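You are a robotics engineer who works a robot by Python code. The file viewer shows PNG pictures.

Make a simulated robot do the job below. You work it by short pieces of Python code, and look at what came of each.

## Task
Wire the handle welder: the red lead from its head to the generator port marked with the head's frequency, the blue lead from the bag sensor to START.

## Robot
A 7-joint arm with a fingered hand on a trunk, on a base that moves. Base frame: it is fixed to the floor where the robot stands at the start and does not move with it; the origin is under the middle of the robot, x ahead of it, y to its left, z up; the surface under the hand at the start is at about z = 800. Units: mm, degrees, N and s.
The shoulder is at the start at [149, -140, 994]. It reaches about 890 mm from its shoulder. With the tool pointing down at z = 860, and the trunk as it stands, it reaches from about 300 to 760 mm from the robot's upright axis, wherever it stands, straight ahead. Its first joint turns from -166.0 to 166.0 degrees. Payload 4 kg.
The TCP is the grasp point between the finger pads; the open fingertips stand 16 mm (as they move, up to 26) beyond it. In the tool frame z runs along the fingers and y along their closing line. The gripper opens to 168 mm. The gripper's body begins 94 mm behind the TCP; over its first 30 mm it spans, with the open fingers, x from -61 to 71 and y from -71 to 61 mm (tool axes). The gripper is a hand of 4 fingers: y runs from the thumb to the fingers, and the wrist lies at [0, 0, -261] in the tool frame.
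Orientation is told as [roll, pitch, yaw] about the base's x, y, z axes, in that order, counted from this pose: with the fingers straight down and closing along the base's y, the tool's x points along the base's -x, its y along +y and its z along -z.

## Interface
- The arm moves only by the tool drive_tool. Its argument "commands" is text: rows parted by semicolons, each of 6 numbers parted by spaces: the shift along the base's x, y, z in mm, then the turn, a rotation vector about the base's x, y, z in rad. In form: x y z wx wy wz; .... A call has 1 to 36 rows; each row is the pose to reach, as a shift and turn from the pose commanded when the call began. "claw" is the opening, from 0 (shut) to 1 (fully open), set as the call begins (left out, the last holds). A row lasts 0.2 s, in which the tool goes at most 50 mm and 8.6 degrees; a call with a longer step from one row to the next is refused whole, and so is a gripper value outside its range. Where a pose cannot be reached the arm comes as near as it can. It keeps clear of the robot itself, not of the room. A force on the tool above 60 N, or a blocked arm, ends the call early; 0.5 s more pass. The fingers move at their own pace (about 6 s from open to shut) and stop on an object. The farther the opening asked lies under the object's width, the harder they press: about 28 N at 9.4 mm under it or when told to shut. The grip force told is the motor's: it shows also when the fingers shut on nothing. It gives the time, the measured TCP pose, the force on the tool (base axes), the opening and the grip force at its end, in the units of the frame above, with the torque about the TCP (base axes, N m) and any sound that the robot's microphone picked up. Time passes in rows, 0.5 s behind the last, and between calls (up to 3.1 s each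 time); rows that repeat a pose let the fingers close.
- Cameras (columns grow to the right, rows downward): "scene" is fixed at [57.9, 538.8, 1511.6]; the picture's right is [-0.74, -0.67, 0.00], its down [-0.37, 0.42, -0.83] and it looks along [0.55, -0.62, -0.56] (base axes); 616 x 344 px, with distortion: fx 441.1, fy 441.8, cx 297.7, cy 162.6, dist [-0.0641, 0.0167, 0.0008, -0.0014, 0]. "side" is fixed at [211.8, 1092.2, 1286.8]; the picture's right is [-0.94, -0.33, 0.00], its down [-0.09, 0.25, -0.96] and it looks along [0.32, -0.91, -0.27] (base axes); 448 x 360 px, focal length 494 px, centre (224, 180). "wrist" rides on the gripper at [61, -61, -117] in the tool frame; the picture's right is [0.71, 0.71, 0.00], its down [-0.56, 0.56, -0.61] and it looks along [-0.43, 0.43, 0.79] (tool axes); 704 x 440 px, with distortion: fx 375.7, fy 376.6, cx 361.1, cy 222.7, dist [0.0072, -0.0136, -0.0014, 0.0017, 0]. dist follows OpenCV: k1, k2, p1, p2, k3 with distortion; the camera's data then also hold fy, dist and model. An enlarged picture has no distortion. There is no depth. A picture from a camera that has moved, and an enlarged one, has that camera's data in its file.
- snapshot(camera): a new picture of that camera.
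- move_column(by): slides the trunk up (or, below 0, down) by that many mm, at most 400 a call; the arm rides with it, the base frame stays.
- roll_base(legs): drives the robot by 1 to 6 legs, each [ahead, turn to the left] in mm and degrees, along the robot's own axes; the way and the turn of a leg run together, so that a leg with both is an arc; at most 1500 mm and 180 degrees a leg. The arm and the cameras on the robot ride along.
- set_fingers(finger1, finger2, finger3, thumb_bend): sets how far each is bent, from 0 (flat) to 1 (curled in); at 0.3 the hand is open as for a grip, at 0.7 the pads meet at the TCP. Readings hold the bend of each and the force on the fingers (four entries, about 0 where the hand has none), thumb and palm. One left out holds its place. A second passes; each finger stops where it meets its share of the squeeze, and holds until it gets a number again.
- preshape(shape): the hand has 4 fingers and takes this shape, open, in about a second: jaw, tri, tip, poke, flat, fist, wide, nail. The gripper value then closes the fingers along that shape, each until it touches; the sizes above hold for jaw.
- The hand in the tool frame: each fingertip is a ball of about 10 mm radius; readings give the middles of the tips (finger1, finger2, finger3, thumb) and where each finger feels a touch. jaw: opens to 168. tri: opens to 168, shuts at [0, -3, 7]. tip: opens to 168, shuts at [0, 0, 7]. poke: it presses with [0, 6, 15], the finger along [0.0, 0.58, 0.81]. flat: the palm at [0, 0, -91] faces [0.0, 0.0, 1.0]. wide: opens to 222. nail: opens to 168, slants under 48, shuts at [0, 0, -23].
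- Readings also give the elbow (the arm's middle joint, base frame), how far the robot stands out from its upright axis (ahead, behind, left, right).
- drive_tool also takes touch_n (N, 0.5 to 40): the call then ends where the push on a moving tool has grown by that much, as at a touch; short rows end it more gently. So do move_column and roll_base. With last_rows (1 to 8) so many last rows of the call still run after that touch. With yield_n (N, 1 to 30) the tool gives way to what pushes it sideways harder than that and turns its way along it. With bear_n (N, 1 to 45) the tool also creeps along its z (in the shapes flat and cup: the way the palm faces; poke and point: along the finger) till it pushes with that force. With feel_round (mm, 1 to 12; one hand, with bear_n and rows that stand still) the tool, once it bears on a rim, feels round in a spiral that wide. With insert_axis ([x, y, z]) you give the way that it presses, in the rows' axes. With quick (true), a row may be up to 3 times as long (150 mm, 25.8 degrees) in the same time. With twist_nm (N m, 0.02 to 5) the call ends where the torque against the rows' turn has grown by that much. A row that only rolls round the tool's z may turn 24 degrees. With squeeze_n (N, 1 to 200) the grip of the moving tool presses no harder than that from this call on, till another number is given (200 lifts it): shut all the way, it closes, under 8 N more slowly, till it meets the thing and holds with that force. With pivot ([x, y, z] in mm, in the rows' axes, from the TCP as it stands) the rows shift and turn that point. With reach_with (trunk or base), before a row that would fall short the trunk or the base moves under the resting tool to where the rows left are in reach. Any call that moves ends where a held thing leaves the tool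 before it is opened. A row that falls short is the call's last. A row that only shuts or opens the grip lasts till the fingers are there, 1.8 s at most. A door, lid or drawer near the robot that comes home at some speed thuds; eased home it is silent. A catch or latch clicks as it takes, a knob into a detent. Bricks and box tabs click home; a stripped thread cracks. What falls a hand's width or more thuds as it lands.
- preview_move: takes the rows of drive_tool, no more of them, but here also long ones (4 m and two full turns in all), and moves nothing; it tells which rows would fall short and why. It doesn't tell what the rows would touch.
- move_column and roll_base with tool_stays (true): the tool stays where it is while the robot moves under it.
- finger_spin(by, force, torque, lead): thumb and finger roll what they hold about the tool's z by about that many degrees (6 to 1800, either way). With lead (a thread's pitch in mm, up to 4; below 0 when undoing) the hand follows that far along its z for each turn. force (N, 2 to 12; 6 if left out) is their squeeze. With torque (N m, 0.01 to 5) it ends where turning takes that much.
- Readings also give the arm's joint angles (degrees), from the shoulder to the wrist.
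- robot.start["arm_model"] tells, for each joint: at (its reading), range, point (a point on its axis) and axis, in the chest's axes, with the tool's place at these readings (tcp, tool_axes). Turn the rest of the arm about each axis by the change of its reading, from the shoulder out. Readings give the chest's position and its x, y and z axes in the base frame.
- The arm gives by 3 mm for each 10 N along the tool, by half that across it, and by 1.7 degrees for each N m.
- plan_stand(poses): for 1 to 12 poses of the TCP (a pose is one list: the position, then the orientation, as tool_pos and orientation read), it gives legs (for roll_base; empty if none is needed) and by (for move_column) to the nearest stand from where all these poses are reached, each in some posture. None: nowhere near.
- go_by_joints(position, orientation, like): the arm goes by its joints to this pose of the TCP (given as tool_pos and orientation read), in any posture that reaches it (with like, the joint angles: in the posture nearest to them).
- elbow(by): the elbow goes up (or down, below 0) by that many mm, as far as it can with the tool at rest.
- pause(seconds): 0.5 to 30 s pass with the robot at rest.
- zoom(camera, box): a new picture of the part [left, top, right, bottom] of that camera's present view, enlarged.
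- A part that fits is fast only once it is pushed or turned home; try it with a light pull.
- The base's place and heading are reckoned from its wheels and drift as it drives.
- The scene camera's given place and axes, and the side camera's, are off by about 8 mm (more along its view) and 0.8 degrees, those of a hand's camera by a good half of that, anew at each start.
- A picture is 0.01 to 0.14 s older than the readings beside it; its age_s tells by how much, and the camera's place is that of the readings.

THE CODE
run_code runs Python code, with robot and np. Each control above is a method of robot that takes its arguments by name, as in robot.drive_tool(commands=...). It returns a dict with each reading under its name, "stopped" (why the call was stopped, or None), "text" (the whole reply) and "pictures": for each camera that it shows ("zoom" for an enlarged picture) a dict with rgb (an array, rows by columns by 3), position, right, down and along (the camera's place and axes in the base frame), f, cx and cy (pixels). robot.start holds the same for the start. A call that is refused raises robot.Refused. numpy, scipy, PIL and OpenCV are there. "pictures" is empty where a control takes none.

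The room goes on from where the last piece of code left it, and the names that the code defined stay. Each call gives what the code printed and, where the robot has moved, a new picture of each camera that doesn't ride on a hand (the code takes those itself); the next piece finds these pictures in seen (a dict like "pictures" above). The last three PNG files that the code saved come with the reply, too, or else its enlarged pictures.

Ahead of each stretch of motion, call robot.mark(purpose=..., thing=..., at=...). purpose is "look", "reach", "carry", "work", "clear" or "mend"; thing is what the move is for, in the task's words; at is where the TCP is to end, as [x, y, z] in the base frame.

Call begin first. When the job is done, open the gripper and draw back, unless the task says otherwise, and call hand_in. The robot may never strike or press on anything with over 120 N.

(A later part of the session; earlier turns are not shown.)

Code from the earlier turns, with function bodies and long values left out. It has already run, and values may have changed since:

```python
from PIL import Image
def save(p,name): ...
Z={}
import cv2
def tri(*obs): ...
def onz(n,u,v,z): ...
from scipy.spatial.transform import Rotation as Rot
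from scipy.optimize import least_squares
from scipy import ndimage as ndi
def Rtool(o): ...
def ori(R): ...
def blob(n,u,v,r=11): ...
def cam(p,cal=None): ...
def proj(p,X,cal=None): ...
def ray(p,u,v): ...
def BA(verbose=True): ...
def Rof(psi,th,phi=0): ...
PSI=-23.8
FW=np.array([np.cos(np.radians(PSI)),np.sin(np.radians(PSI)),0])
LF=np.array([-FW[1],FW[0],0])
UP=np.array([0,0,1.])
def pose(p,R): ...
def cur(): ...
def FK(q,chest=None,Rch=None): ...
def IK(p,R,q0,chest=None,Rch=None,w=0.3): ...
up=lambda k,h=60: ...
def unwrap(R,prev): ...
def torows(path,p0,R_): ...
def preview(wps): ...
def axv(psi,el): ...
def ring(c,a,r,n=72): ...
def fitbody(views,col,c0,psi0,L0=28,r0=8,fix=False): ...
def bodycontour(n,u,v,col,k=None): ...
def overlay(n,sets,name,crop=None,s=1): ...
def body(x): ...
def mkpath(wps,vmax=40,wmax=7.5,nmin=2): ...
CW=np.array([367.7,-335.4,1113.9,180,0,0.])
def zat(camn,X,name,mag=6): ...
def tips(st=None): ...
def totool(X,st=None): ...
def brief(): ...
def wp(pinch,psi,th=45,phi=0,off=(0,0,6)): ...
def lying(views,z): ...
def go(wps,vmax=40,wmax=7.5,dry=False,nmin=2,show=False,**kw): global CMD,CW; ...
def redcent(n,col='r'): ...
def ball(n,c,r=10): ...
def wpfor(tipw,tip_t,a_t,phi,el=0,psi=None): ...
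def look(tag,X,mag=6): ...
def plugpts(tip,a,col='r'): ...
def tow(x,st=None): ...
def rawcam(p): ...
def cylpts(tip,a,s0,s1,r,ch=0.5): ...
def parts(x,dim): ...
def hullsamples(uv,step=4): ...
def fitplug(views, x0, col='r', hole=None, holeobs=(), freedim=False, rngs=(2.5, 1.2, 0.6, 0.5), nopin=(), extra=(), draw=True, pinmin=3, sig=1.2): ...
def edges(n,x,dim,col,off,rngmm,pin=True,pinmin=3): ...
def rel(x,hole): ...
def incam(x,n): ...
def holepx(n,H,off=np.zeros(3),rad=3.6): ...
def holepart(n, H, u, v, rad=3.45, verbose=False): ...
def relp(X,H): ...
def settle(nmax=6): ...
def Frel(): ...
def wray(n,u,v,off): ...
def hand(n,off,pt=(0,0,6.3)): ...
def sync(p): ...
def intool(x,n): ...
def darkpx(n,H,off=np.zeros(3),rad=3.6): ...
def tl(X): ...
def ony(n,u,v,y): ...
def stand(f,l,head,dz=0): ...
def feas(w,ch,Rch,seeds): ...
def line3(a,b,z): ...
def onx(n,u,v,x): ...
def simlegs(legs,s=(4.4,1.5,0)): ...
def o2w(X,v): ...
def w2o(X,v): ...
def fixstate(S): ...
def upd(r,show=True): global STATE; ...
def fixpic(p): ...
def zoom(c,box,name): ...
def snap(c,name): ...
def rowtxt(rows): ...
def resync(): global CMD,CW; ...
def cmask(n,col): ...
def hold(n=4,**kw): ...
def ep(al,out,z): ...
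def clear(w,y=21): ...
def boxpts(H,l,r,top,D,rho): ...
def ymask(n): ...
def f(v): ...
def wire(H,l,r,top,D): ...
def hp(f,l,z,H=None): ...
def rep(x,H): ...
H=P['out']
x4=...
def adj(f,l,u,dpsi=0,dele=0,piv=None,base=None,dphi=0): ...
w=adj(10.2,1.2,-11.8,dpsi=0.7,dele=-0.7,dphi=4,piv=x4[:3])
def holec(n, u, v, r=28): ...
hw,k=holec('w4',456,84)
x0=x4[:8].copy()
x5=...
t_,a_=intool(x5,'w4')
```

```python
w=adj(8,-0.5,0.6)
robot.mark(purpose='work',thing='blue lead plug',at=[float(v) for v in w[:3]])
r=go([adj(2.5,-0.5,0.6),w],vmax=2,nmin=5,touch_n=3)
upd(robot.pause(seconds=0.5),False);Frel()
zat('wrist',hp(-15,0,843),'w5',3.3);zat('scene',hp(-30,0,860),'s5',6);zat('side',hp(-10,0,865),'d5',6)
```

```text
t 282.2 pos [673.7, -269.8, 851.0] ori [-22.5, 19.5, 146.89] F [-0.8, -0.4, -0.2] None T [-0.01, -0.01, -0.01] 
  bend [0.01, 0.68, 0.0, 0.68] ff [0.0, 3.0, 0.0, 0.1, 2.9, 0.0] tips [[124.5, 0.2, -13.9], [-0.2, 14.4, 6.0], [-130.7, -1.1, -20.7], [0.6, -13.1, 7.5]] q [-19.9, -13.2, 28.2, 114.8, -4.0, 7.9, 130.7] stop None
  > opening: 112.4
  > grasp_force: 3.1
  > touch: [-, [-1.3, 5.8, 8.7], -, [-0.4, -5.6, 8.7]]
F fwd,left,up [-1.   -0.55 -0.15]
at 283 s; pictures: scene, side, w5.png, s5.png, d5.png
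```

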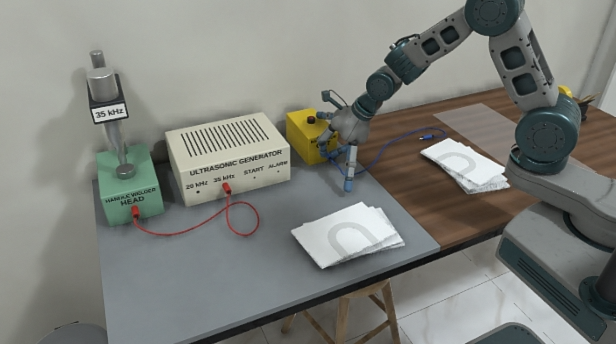

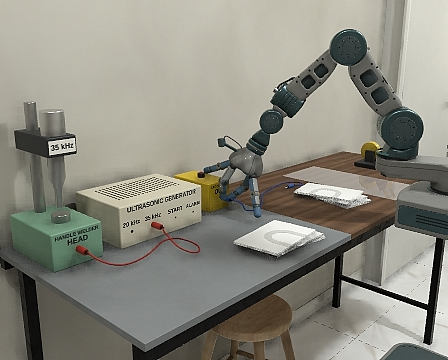

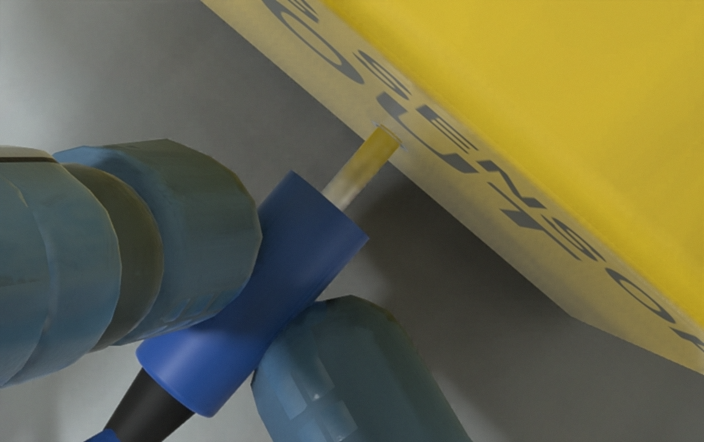

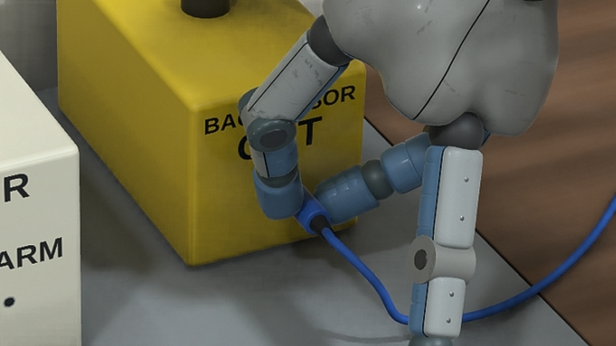

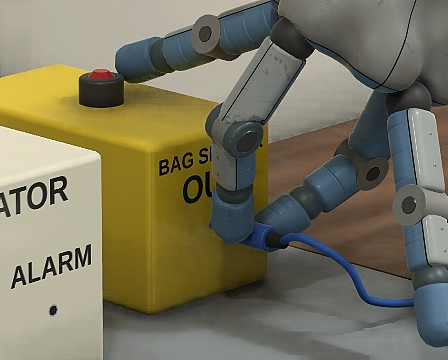

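```python
x0=x5[:8].copy();x0[:3]=hp(1,0,841.2)
x6=fitplug(['w5','s5','d5'],x0,col='b',hole=H,holeobs=[('w5',389.5,136.5)],extra=[('w5',330,207,12.9)],rngs=(0,2,1.2,.6,.5),nopin=('s5','d5'),sig=3,pinmin=4)
rep(x6,H)
t_,a_=intool(x6,'w5');print(t_,t_-28*a_, np.degrees(np.arctan2(a_[2],a_[0])))
Image.fromarray(cv2.resize(Z['w5']['rgb'][90:190,340:440],None,fx=6,fy=6,interpolation=cv2.INTER_CUBIC)).save('c.png')
```

```text
tip [ 704.27 -279.63  842.08] psi,el [-24.83   0.14] camoff [4.01 0.22 5.21] dim  sd [0.1  0.09 0.17 0.14 0.31] [('w5', 'body', 60), ('w5', 'pin', 24), ('s5', 'body', 33), ('d5', 'body', 29)]
tip [2.08 0.16 1.14] mid [-25.92   0.67   1.07] rear [-40.91   0.94   1.03] dpsi -1.0 el 0.1
[24.03  0.99 22.64] [-2.13  1.19 12.67] 20.864555665321856
at 283 s; pictures: fit1.png, fit2.png, c.png
```

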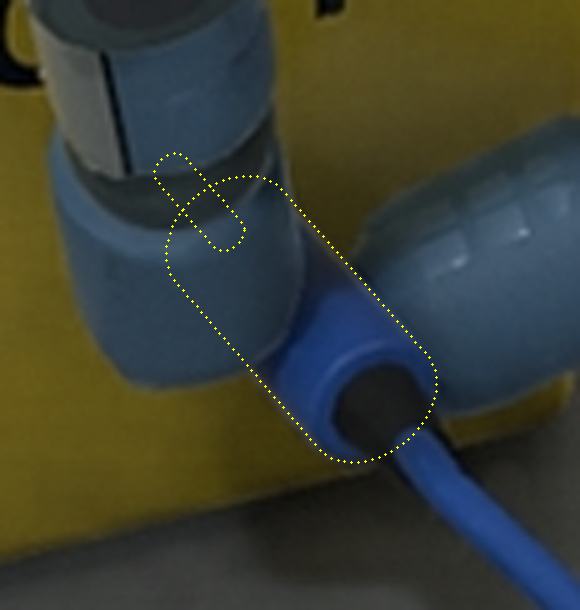

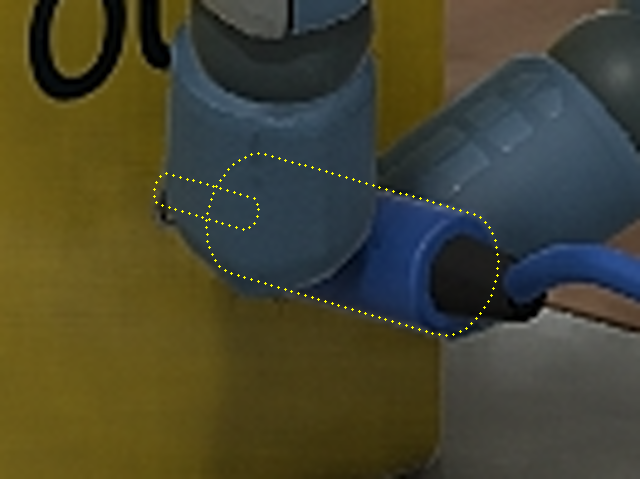

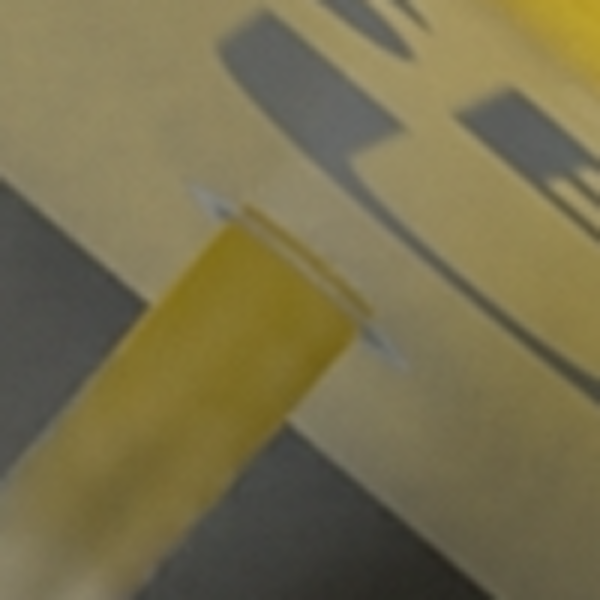

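```python
w=adj(6,-0.4,-0.8)
r=go([adj(2,-0.3,-0.7),w],vmax=1.5,nmin=5,touch_n=3)
upd(robot.pause(seconds=0.5),False);Frel()
zat('wrist',hp(-15,0,843),'w5',3.3);zat('scene',hp(-30,0,860),'s5',6);zat('side',hp(-10,0,865),'d5',6)
```

```text
t 284.3 pos [679.3, -272.0, 850.6] ori [-22.6, 19.4, 146.89] F [-2.2, 0.2, 1.6] None T [0.0, 0.01, 0.05] 
  bend [0.0, 0.7, 0.0, 0.69] ff [0.1, 1.5, 0.1, 0.0, 1.2, 0.0] tips [[127.5, -0.2, -16.3], [0.4, 10.8, 4.5], [-130.7, -1.1, -20.7], [0.4, -10.9, 5.6]] q [-19.7, -12.8, 29.1, 113.4, -4.3, 8.4, 130.3] stop None
  > opening: 115.1
  > grasp_force: 1.2
  > touch: [-, [-1.1, 5.0, 11.8], -, [-0.5, -3.9, 11.1]]
F fwd,left,up [-1.21 -0.72  1.21]
at 285 s; pictures: scene, side, w5.png, s5.png, d5.png
```

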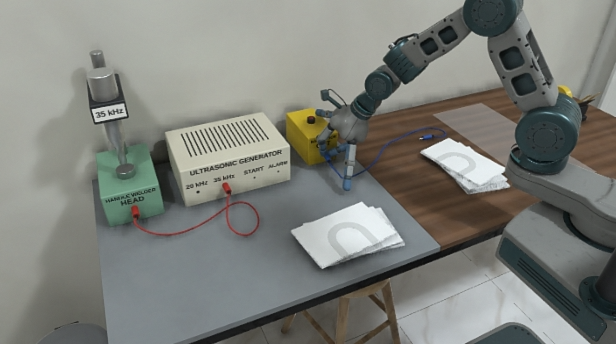

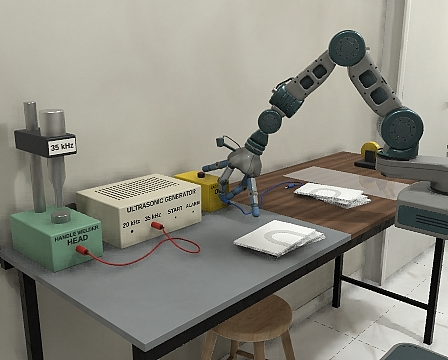

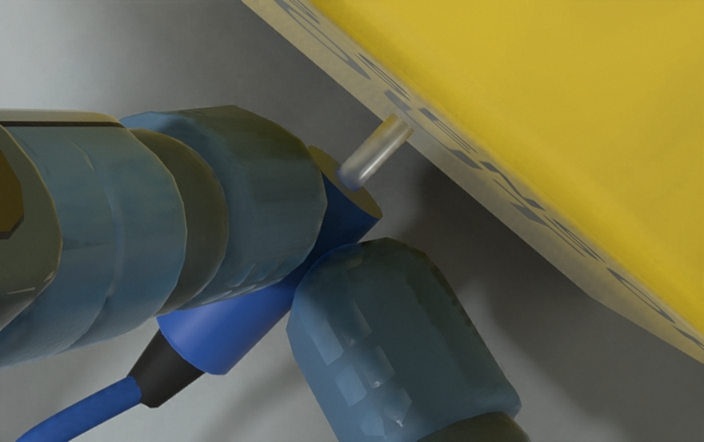

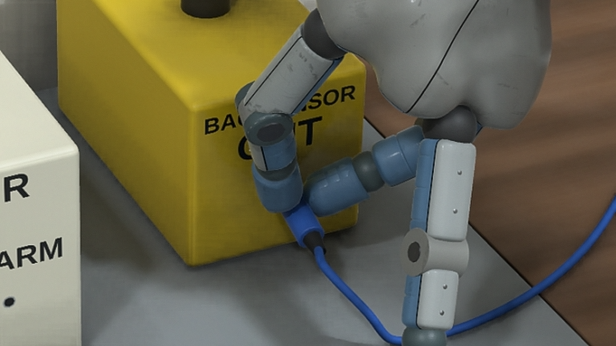

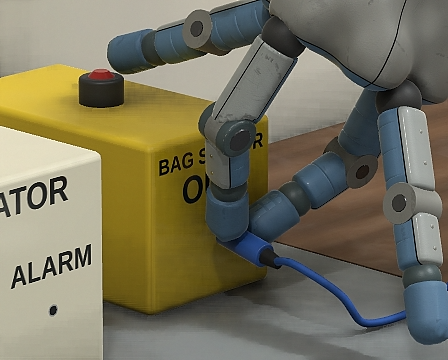

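```python
brief()
x0=x6[:8].copy();x0[:3]=hp(2.5,0,841.2);x0[4]=16
x7=fitplug(['w5','s5','d5'],x0,col='b',hole=H,holeobs=[('w5',403,122)],extra=[('w5',349,181,12.9),('s5',313,237,43),('d5',266,254,43)],rngs=(0,2,1.2,.6,.5),nopin=('s5','d5'),sig=3,pinmin=5)
rep(x7,H)
t_,a_=intool(x7,'w5');print(t_,t_-28*a_, np.degrees(np.arctan2(a_[2],a_[0])))
print(relp(tips(),H))
```

```text
t 284.8 pos [679.3, -271.8, 850.6] ori [-22.6, 19.4, 146.89] F [-1.8, 0.9, 1.0] [-1.4, -0.17, 1.21] T [-0.01, 0.0, 0.01] 
  bend [0.0, 0.7, 0.0, 0.69] ff [0.1, 1.5, 0.1, 0.1, 1.1, 0.0] tips [[127.5, -0.9, -17.3], [0.4, 10.8, 4.5], [-130.7, -1.1, -20.7], [0.4, -10.9, 5.6]] q [-19.7, -12.8, 29.1, 113.4, -4.3, 8.4, 130.3] stop None
  > opening: 115.5
  > grasp_force: 1.2
  > touch: [-, [-1.5, 5.3, 11.1], -, [-1.2, -3.7, 10.9]]
tip [ 704.93 -280.19  841.97] psi,el [-27.66  12.01] camoff [2.08 0.93 1.95] dim  sd [0.16 0.1  0.18 0.24 0.36] [('w5', 'body', 35), ('w5', 'pin', 17), ('s5', 'body', 43), ('d5', 'body', 40)]
tip [ 2.91 -0.08  1.03] mid [-24.42   1.77  -4.8 ] rear [-39.06   2.75  -7.92] dpsi -3.9 el 12.0
[19.66 -0.33 18.94] [-8.    0.7  14.68] 8.75010648339222
[[  88.46  -27.07   67.4 ]
 [ -22.16  -11.39    1.95]
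 [-153.1    11.4   -15.33]
 [ -21.25    9.19    8.86]]
at 285 s; pictures: fit0.png, fit1.png, fit2.png
```

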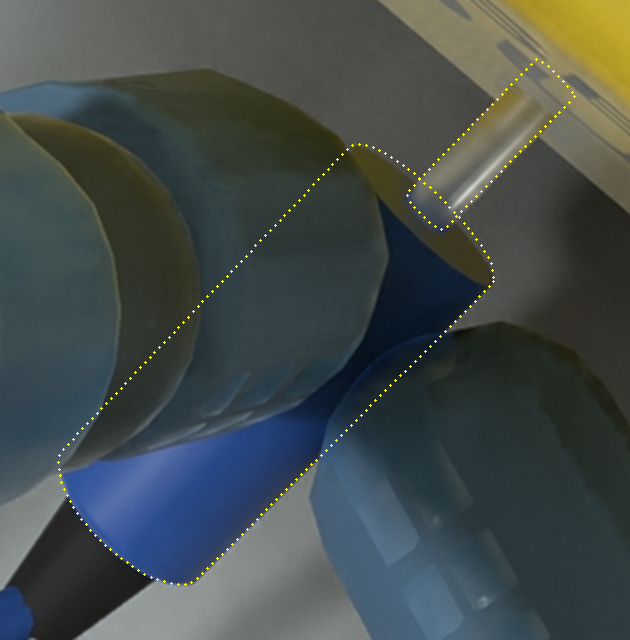

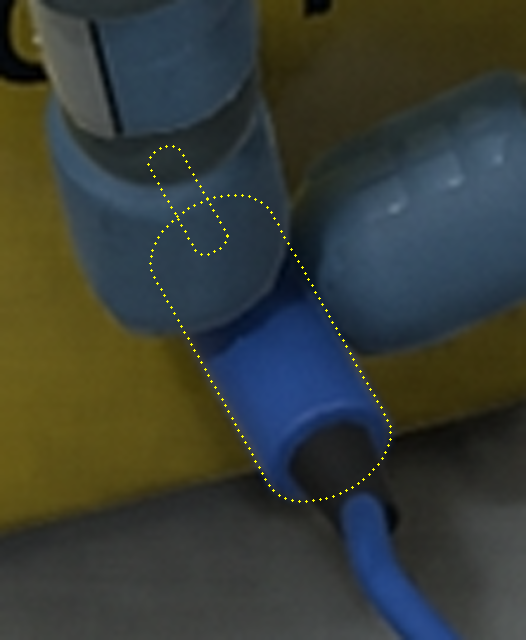

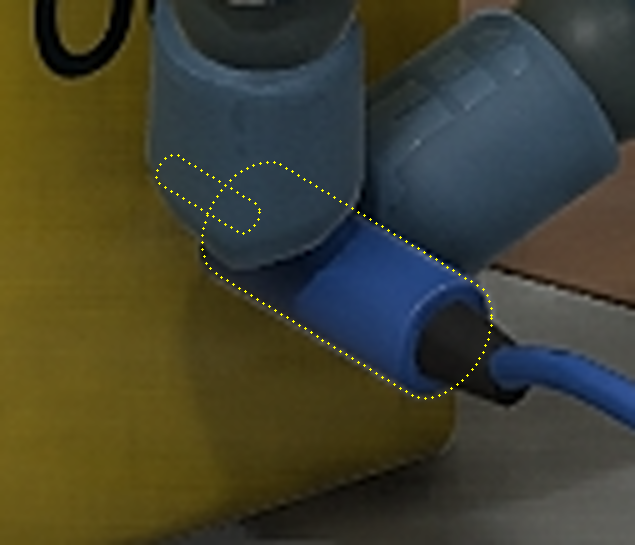

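```python
def tipov(names,off=np.zeros(3),k=3,rad=10,fn='ov'):
    T=tips()+off
    for n in names:
        im=cv2.resize(Z[n]['rgb'],None,fx=k,fy=k,interpolation=cv2.INTER_CUBIC)
        for X in T:
            c=(proj(n,X)+.5)*k-.5;sc=Z[n]['f']/np.linalg.norm(cam(Z[n])[0]-X)*k
            for a in np.linspace(0,2*np.pi,40,endpoint=False): cv2.circle(im,(int(round(c[0]+rad*sc*np.cos(a))),int(round(c[1]+rad*sc*np.sin(a)))),1,(255,0,0),-1)
        Image.fromarray(im).save(fn+n+'.png')
zat('side',hp(-30,0,855),'d6',5.5)
tipov(['d6','s5'],k=2.5)
```

```text
at 285 s; pictures: d6.png, ovd6.png, ovs5.png
```

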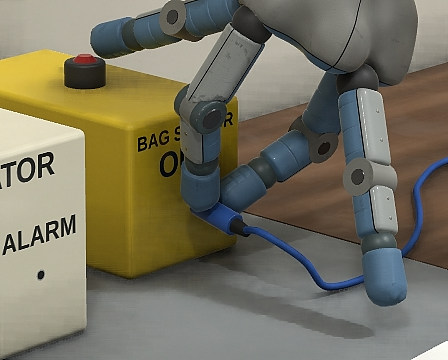

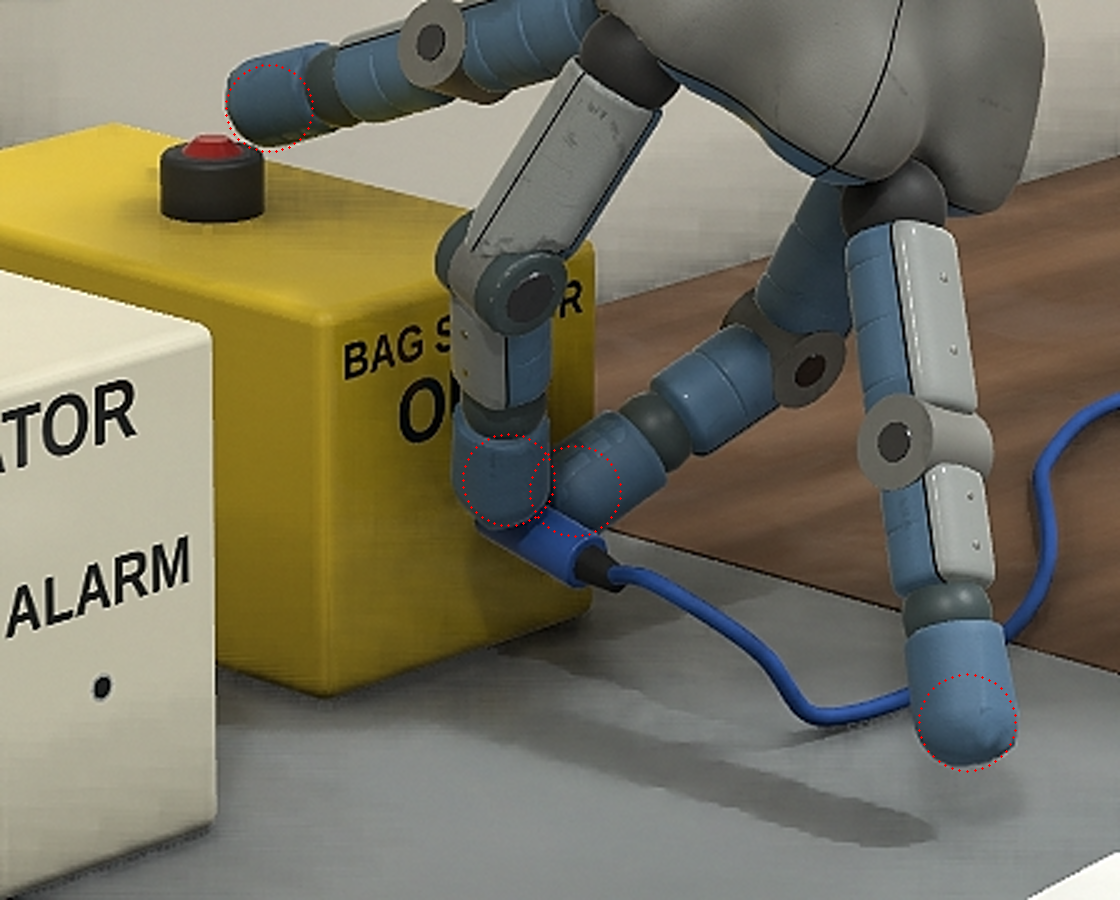

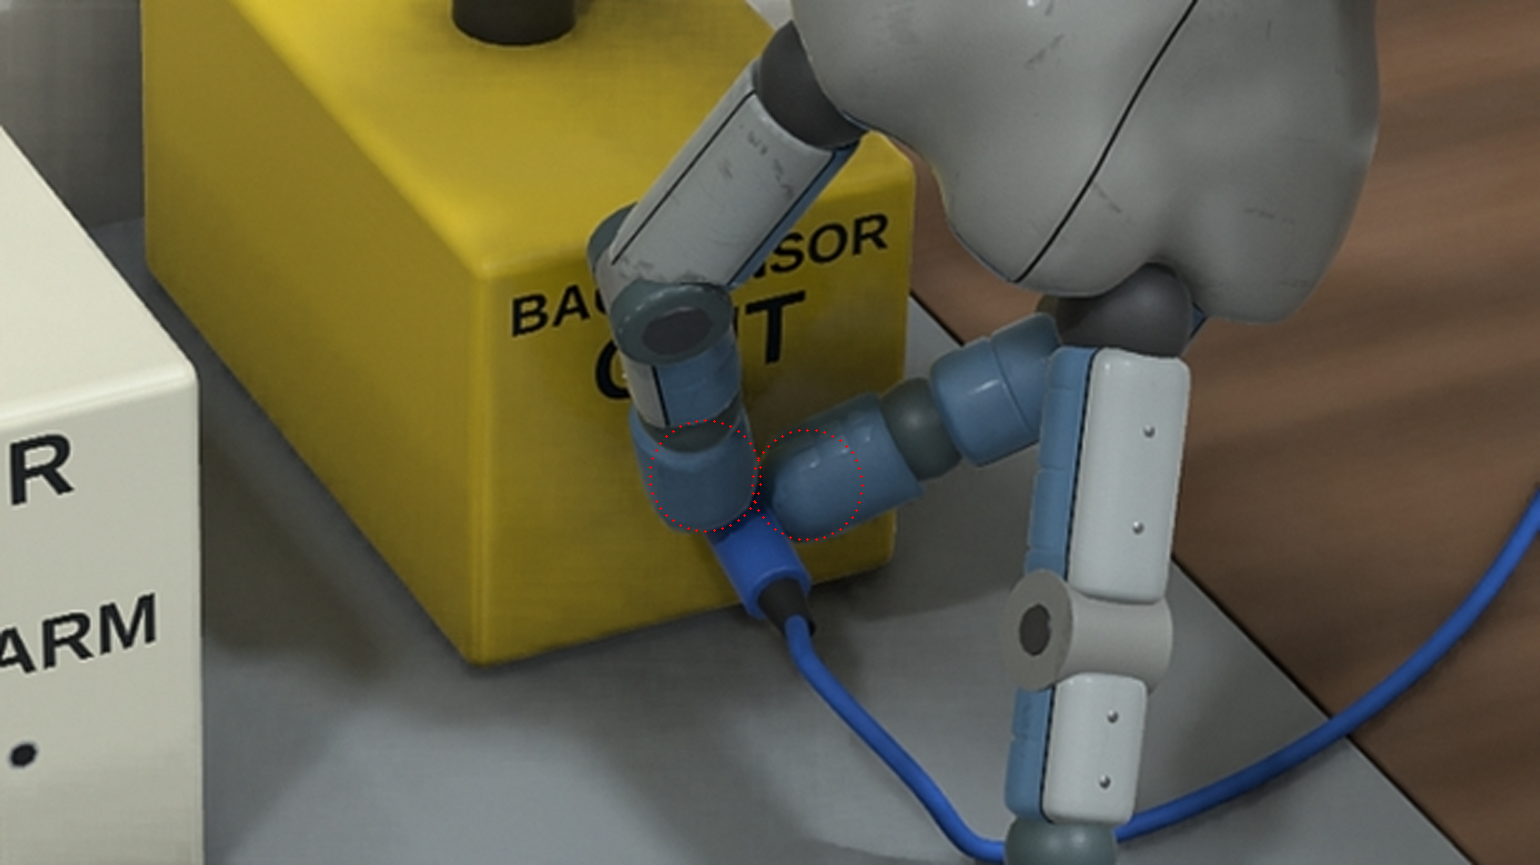

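```python
pm=tips()[[1,3]].mean(0)
w=adj(-7.4,2.6,-10.0,dele=1.7,dpsi=-1.5,piv=pm)
robot.mark(purpose='mend',thing='blue lead plug',at=[float(v) for v in w[:3]])
upd(robot.set_fingers(finger2=0.655,thumb_bend=0.655),False);brief()
zat('wrist',hp(-22,0,838),'w5',3.3);zat('scene',hp(-30,0,850),'s5',6);zat('side',hp(-30,0,855),'d5',6)
```

```text
t 286.1 pos [680.0, -272.9, 851.0] ori [-22.5, 19.4, 146.99] F [0.2, 0.7, -0.2] [-0.26, 0.26, 0.09] T [0.0, 0.01, 0.0] 
  bend [0.0, 0.66, 0.0, 0.65] ff [0.0, 0.0, 0.1, 0.0, 0.0, 0.1] tips [[131.0, -0.6, -19.3], [-0.6, 18.5, 5.3], [-130.7, -1.1, -20.7], [-0.6, -19.6, 5.7]] q [-19.7, -12.8, 29.2, 113.3, -4.3, 8.4, 130.3] stop None
  > opening: 119.5
  > grasp_force: 0.1
at 286 s; pictures: scene, side, w5.png, s5.png, d5.png
```

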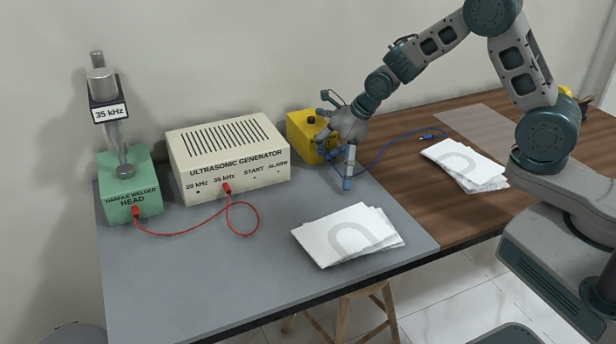

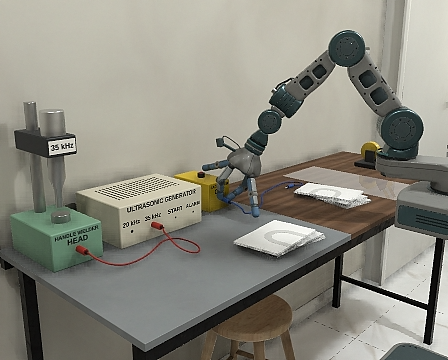

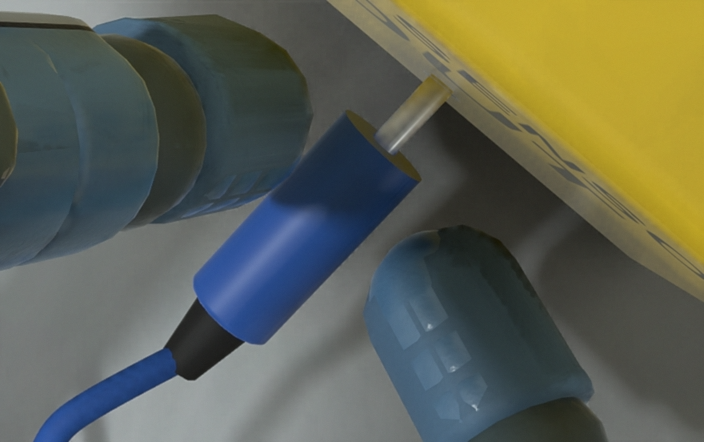

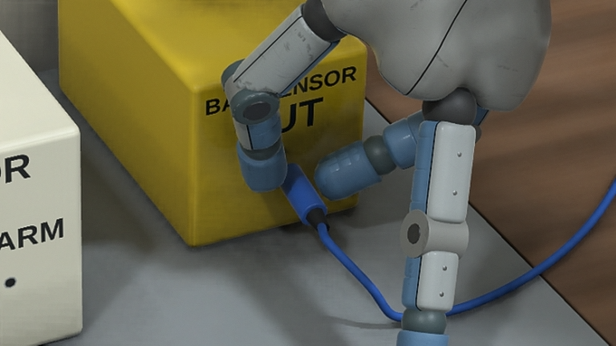

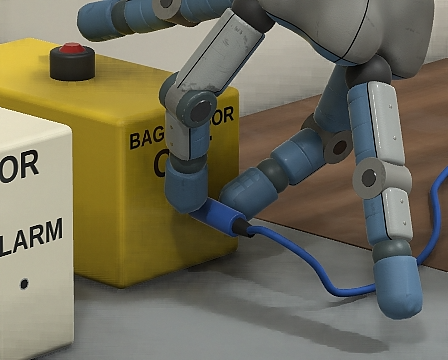

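```python
x0=x7[:8].copy();x0[3:5]=PSI-1,10
x8=fitplug(['w5','s5','d5'],x0,col='b',hole=H,holeobs=[('w5',443,82)],extra=[('w5',386,145,12.9),('s5',316,216,43),('d5',238,224,43)],rngs=(0,2,1.2,.6,.5),nopin=('s5','d5'),sig=3,pinmin=5)
rep(x8,H)
t_,a_=intool(x8,'w5');print(t_,t_-28*a_, np.degrees(np.arctan2(a_[2],a_[0])))
print(relp(tips(),H),CW)
```

```text
tip [ 704.66 -279.9   841.68] psi,el [-26.4    8.72] camoff [2.15 1.22 3.32] dim  sd [0.15 0.1  0.21 0.16 0.31] [('w5', 'body', 73), ('w5', 'pin', 18), ('s5', 'body', 57), ('d5', 'body', 49)]
tip [2.55 0.08 0.73] mid [-25.1    1.33  -3.51] rear [-39.91   2.01  -5.79] dpsi -2.6 el 8.7
[19.12  0.06 18.88] [-8.21  1.07 12.91] 12.31927729065863
[[  92.11  -29.03   70.6 ]
 [ -21.88  -18.89   -1.44]
 [-152.04   10.48  -14.92]
 [ -20.88   16.76   11.96]] [ 680.25 -272.52  849.1   -25.05   20.85   20.95]
at 286 s; pictures: fit0.png, fit1.png, fit2.png
```

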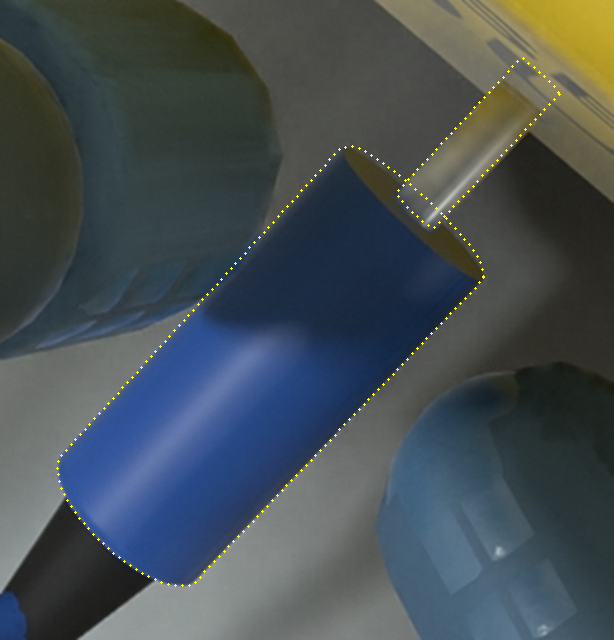

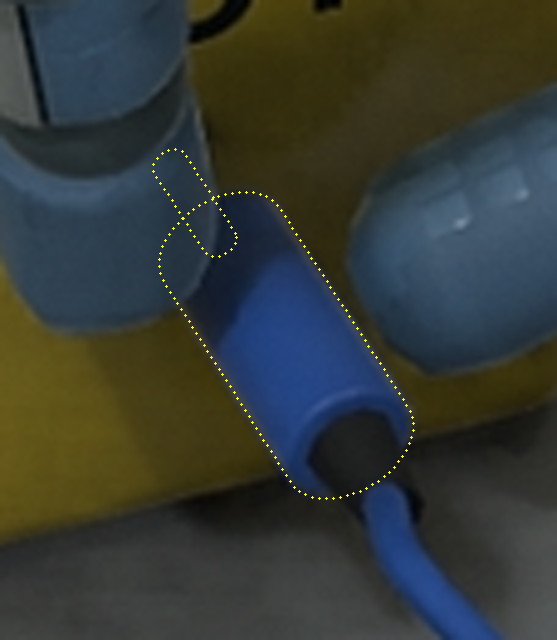

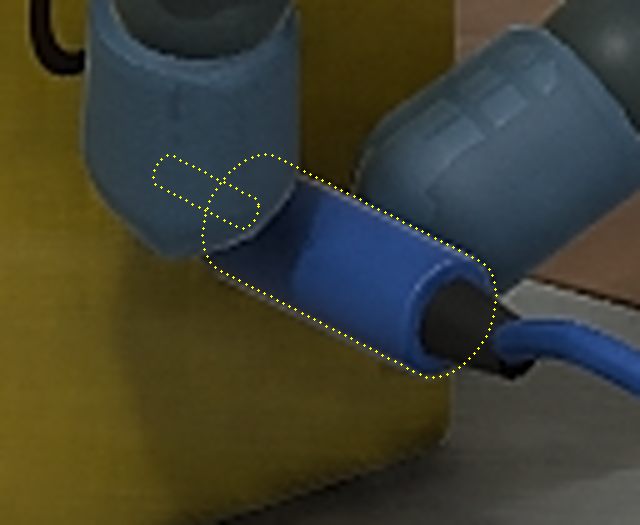

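```python
pm=tips()[[1,3]].mean(0)
w=adj(-9.3,2.0,-8.4,dele=1.0,dpsi=-1,piv=pm)
robot.mark(purpose='mend',thing='blue lead plug',at=[float(v) for v in w[:3]])
r=go([w],vmax=6,nmin=3,squeeze_n=200)
zat('wrist',hp(-22,0,838),'w5',3.3);zat('scene',hp(-30,0,850),'s5',6);zat('side',hp(-30,0,855),'d5',6)
print(relp(tips(),H),relp(tips()[[1,3]].mean(0),H))
tipov(['d5'],k=2)
```

```text
t 287.5 pos [671.8, -265.8, 842.3] ori [-22.6, 20.5, 146.09] F [-0.1, -0.2, 0.2] None T [-0.04, -0.06, 0.01] 
  bend [0.0, 0.65, 0.0, 0.65] ff [0.6, 0.0, 0.0, 0.1, 0.1, 0.0] tips [[125.4, 0.2, -15.0], [-0.7, 19.7, 7.1], [-127.8, 0.0, -14.6], [0.3, -20.5, 6.6]] q [-20.7, -13.4, 29.1, 116.5, -2.6, 4.2, 131.6] stop None
  > opening: 114.9
  > grasp_force: 0.1
  > touch: [[123.2, 2.4, -8.2], -, -, -]
[[  76.64  -25.91   58.17]
 [ -31.7   -16.26  -12.12]
 [-156.69   16.03  -30.78]
 [ -29.78   20.9     3.13]] [-30.74   2.32  -4.49]
at 287 s; pictures: scene, side, s5.png, d5.png, ovd5.png
```

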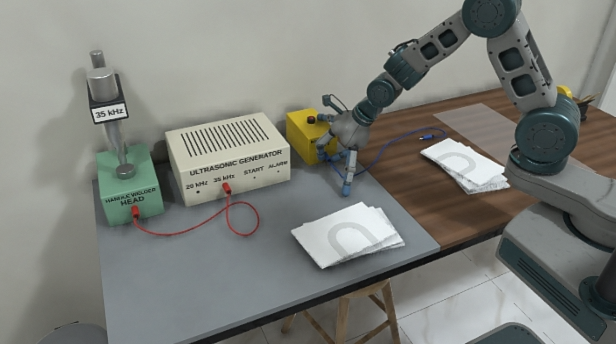

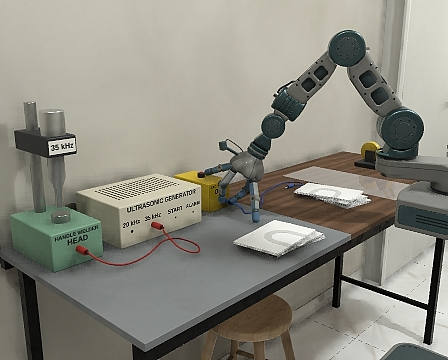

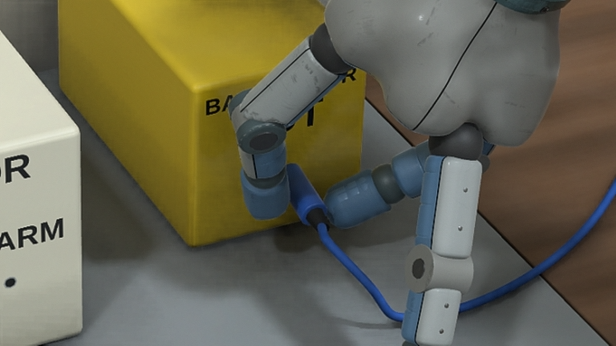

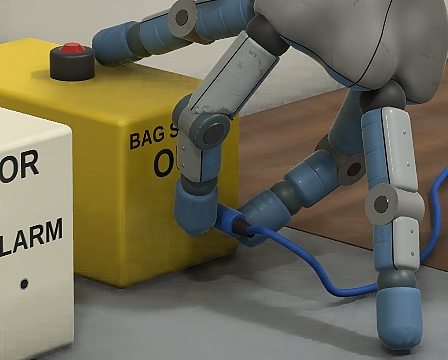

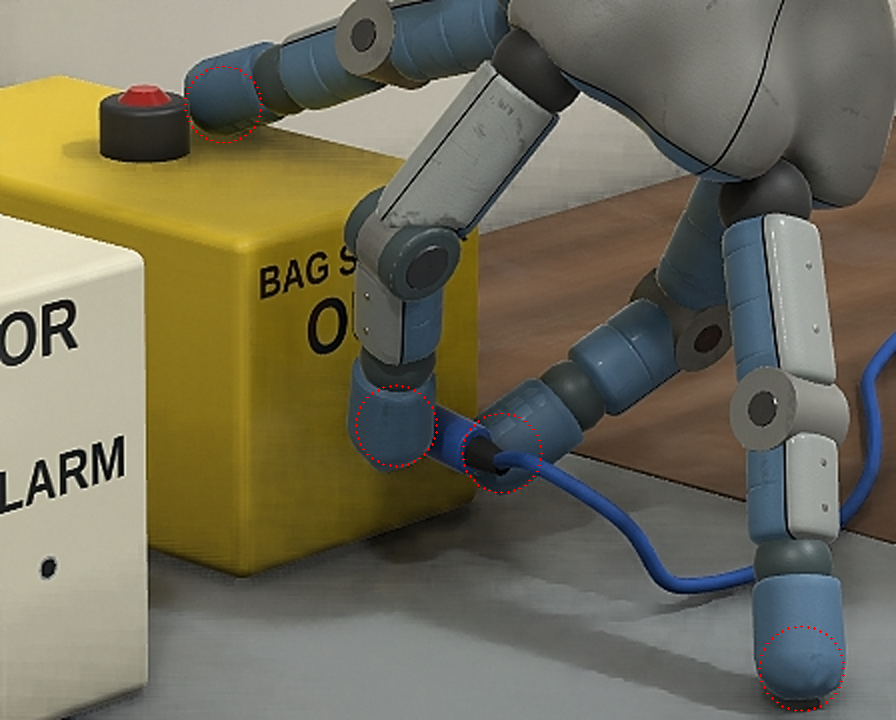

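```python
upd(robot.set_fingers(finger2=0.74,thumb_bend=0.74),False);brief();Frel()
zat('wrist',hp(-22,0,838),'w5',3.3);zat('scene',hp(-30,0,850),'s5',6);zat('side',hp(-30,0,855),'d5',6)
```

```text
t 288.5 pos [673.4, -265.4, 842.4] ori [-22.8, 20.7, 146.39] F [2.0, 1.6, 1.9] [1.64, 0.36, 2.09] T [-0.02, -0.07, 0.06] 
  bend [0.0, 0.65, 0.0, 0.7] ff [0.0, 11.2, 0.1, 0.0, 13.8, 0.1] tips [[127.2, 0.2, -14.6], [-0.1, 19.5, 8.6], [-127.8, 0.0, -14.6], [-0.5, -8.4, 7.4]] q [-20.8, -13.4, 29.1, 116.4, -2.6, 4.2, 131.5] stop None
  > opening: 113.8
  > grasp_force: 12.9
  > touch: [-, [-1.3, 12.6, 9.5], -, [1.3, -1.0, 8.4]]
F fwd,left,up [1.36 0.99 2.09]
at 289 s; pictures: scene, side, w5.png, s5.png, d5.png
```

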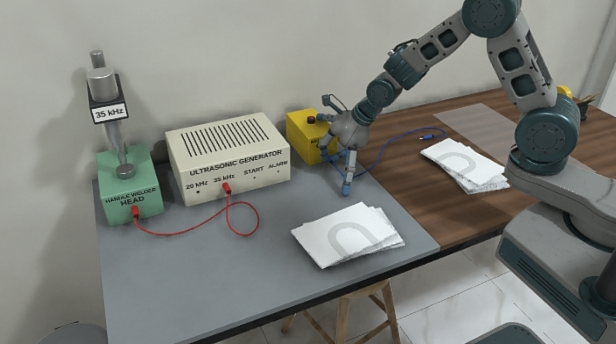

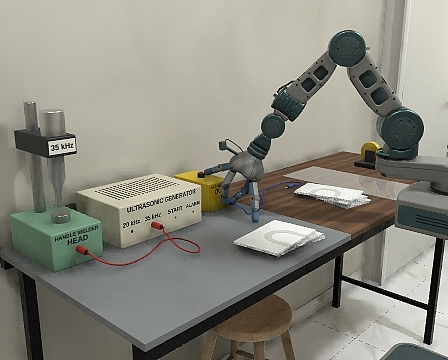

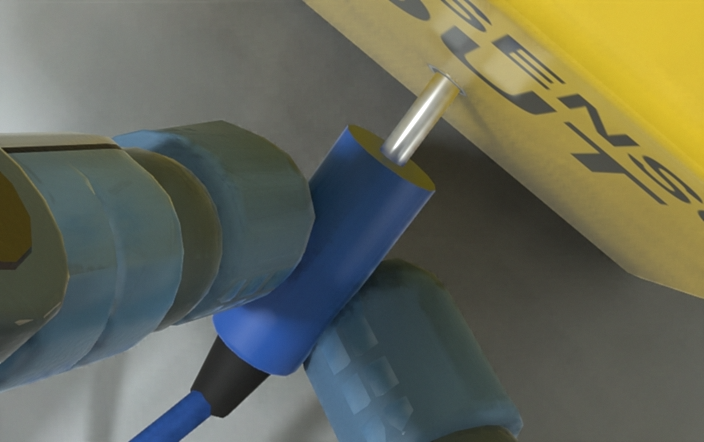

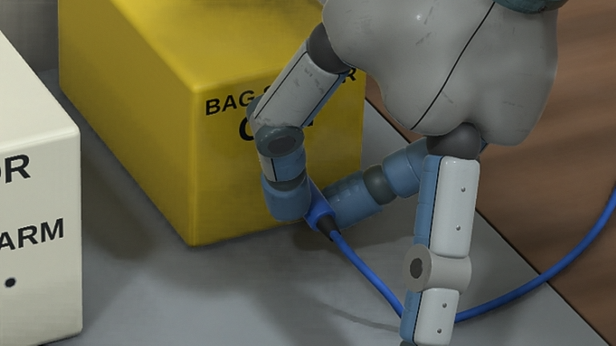

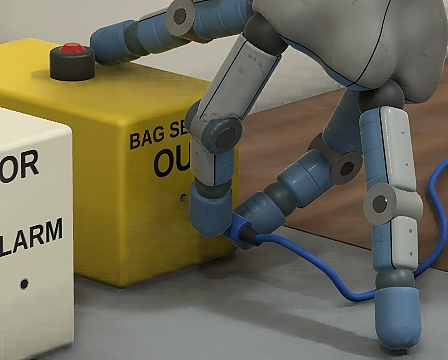

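```python
x0=x8[:8].copy();x0[3:5]=PSI+6,10
x9=fitplug(['w5','s5','d5'],x0,col='b',hole=H,holeobs=[('w5',447,80)],extra=[('w5',393,158,12.9),('s5',325,223,43),('d5',247,235,43)],rngs=(0,2,1.2,.6,.5),nopin=('s5','d5'),sig=3,pinmin=5)
rep(x9,H)
t_,a_=intool(x9,'w5');print(t_,t_-31*a_,a_, np.degrees(np.arctan2(a_[2],a_[0])))
print(relp(tips(),H),CW)
```

```text
tip [ 704.14 -279.77  840.25] psi,el [-19.11  14.39] camoff [3.06 1.53 4.6 ] dim  sd [0.18 0.11 0.22 0.31 0.49] [('w5', 'body', 49), ('w5', 'pin', 20), ('s5', 'body', 37), ('d5', 'body', 24)]
tip [ 2.02 -0.02 -0.69] mid [-25.01  -2.24  -7.65] rear [-39.49  -3.42 -11.38] dpsi 4.7 el 14.4
[29.26  0.36 15.95] [-0.64  6.22 10.21] [ 0.96 -0.19  0.19] 10.87051716581317
[[  79.69  -24.5    58.93]
 [ -29.1   -14.62  -13.07]
 [-155.36   16.33  -31.13]
 [ -29.32   11.05   -2.06]] [ 672.49 -266.88  840.68  -25.66   21.92   20.98]
at 289 s; pictures: fit0.png, fit1.png, fit2.png
```

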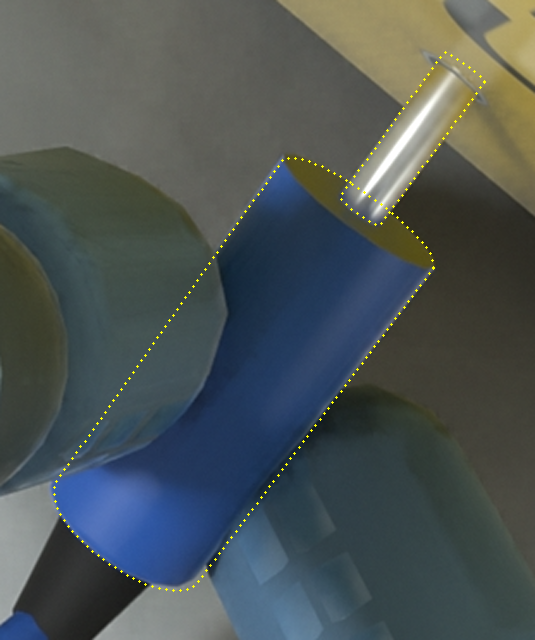

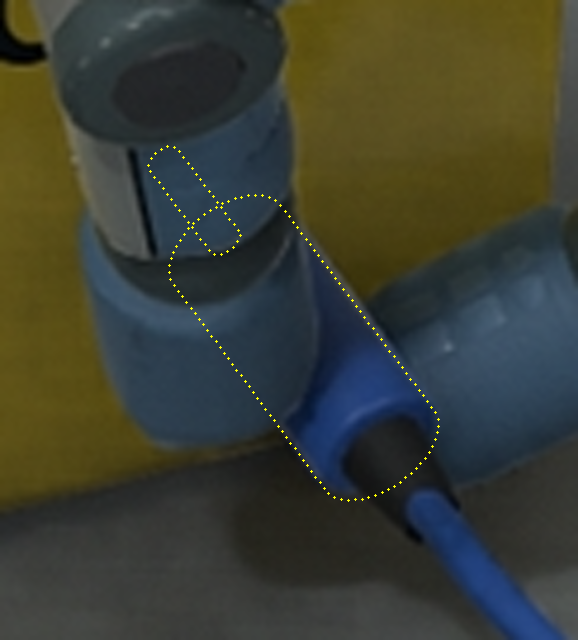

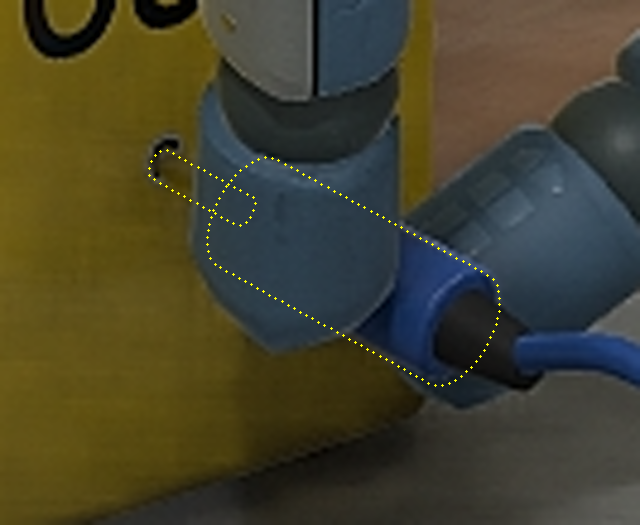

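```python
pm=tips()[[1,3]].mean(0)
w=adj(3.0,2.9,8.9,dele=-1.0,dpsi=0.8,piv=pm)
robot.mark(purpose='work',thing='blue lead plug',at=[float(v) for v in w[:3]+12*FW])
r=go([adj(1.5,0.7,2.5,dele=-0.3,dpsi=0.2,piv=pm),w],vmax=2.5,nmin=5)
Frel()
zat('wrist',hp(-22,0,841),'w5',3.3);zat('scene',hp(-30,0,850),'s5',6);zat('side',hp(-30,0,855),'d5',6)
```

```text
t 290.1 pos [674.3, -266.2, 849.4] ori [-22.3, 19.2, 146.89] F [-2.5, 1.1, -0.6] None T [-0.01, 0.07, -0.01] 
  bend [0.0, 0.65, 0.0, 0.7] ff [0.1, 11.6, 0.0, 0.1, 11.8, 0.0] tips [[127.2, 0.2, -14.6], [-0.3, 19.4, 8.6], [-127.8, 0.0, -14.6], [0.0, -6.1, 6.3]] q [-20.5, -13.0, 28.7, 114.5, -3.8, 7.9, 131.2] stop None
  > opening: 113.7
  > grasp_force: 11.7
  > touch: [-, [-0.9, 13.5, 8.9], -, [0.5, 0.4, 8.0]]
F fwd,left,up [-2.73 -0.   -0.6 ]
at 290 s; pictures: scene, side, w5.png, s5.png, d5.png
```

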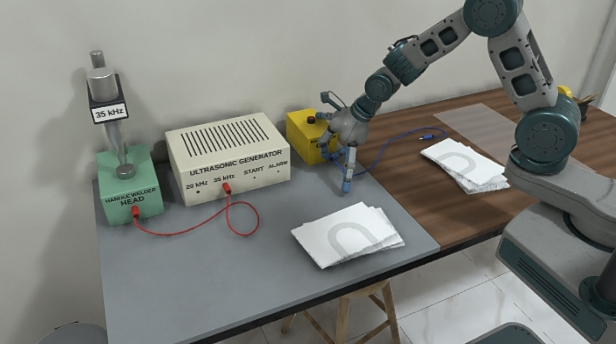

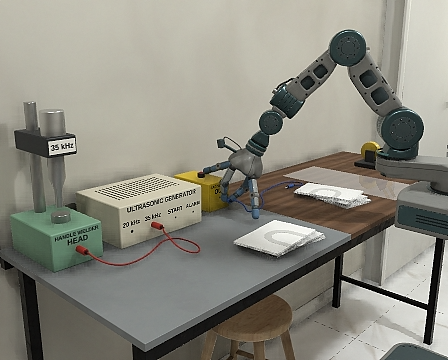

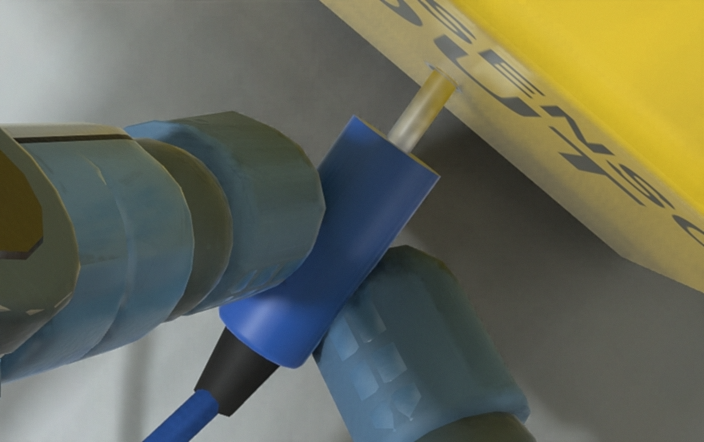

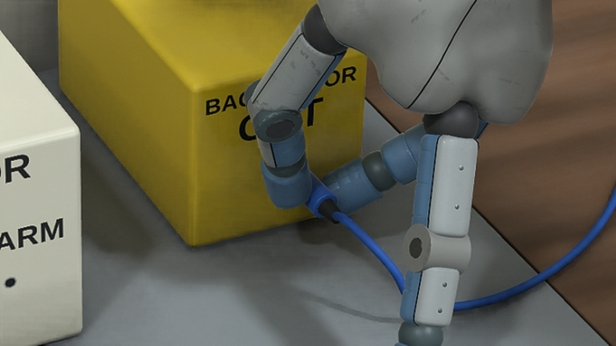

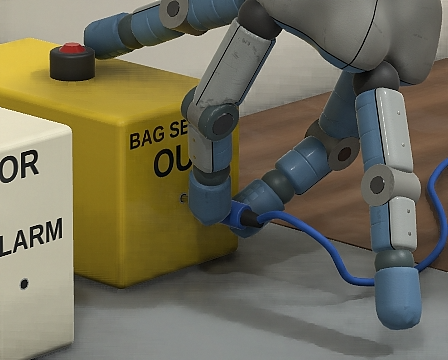

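```python
x0=x9[:8].copy();x0[3:5]=PSI+3,3
x10=fitplug(['w5','s5','d5'],x0,col='b',hole=H,holeobs=[('w5',446,77)],extra=[('w5',398,145,12.9),('s5',326,207,43),('d5',247,217,43)],rngs=(0,2,1.2,.6,.5),nopin=('s5','d5'),sig=3,pinmin=5)
rep(x10,H)
t_,a_=intool(x10,'w5');print(t_,t_-31*a_,a_, np.degrees(np.arctan2(a_[2],a_[0])))
print(relp(tips(),H),CW)
```

```text
tip [ 704.99 -279.91  839.59] psi,el [-18.64   1.31] camoff [2.05 1.6  4.83] dim  sd [0.12 0.09 0.24 0.23 0.4 ] [('w5', 'body', 63), ('w5', 'pin', 22), ('s5', 'body', 32), ('d5', 'body', 24)]
tip [ 2.86  0.2  -1.36] mid [-25.02  -2.32  -2.  ] rear [-39.96  -3.67  -2.34] dpsi 5.2 el 1.3
[26.93  3.83 22.2 ] [-1.64  7.47 10.74] [ 0.92 -0.12  0.37] 21.856630954539487
[[  82.5   -24.01   62.97]
 [ -28.44  -14.9    -6.11]
 [-155.14   15.13  -20.82]
 [ -28.32    8.1     5.14]] [ 676.49 -265.52  849.63  -25.25   20.85   20.95]
at 290 s; pictures: fit0.png, fit1.png, fit2.png
```

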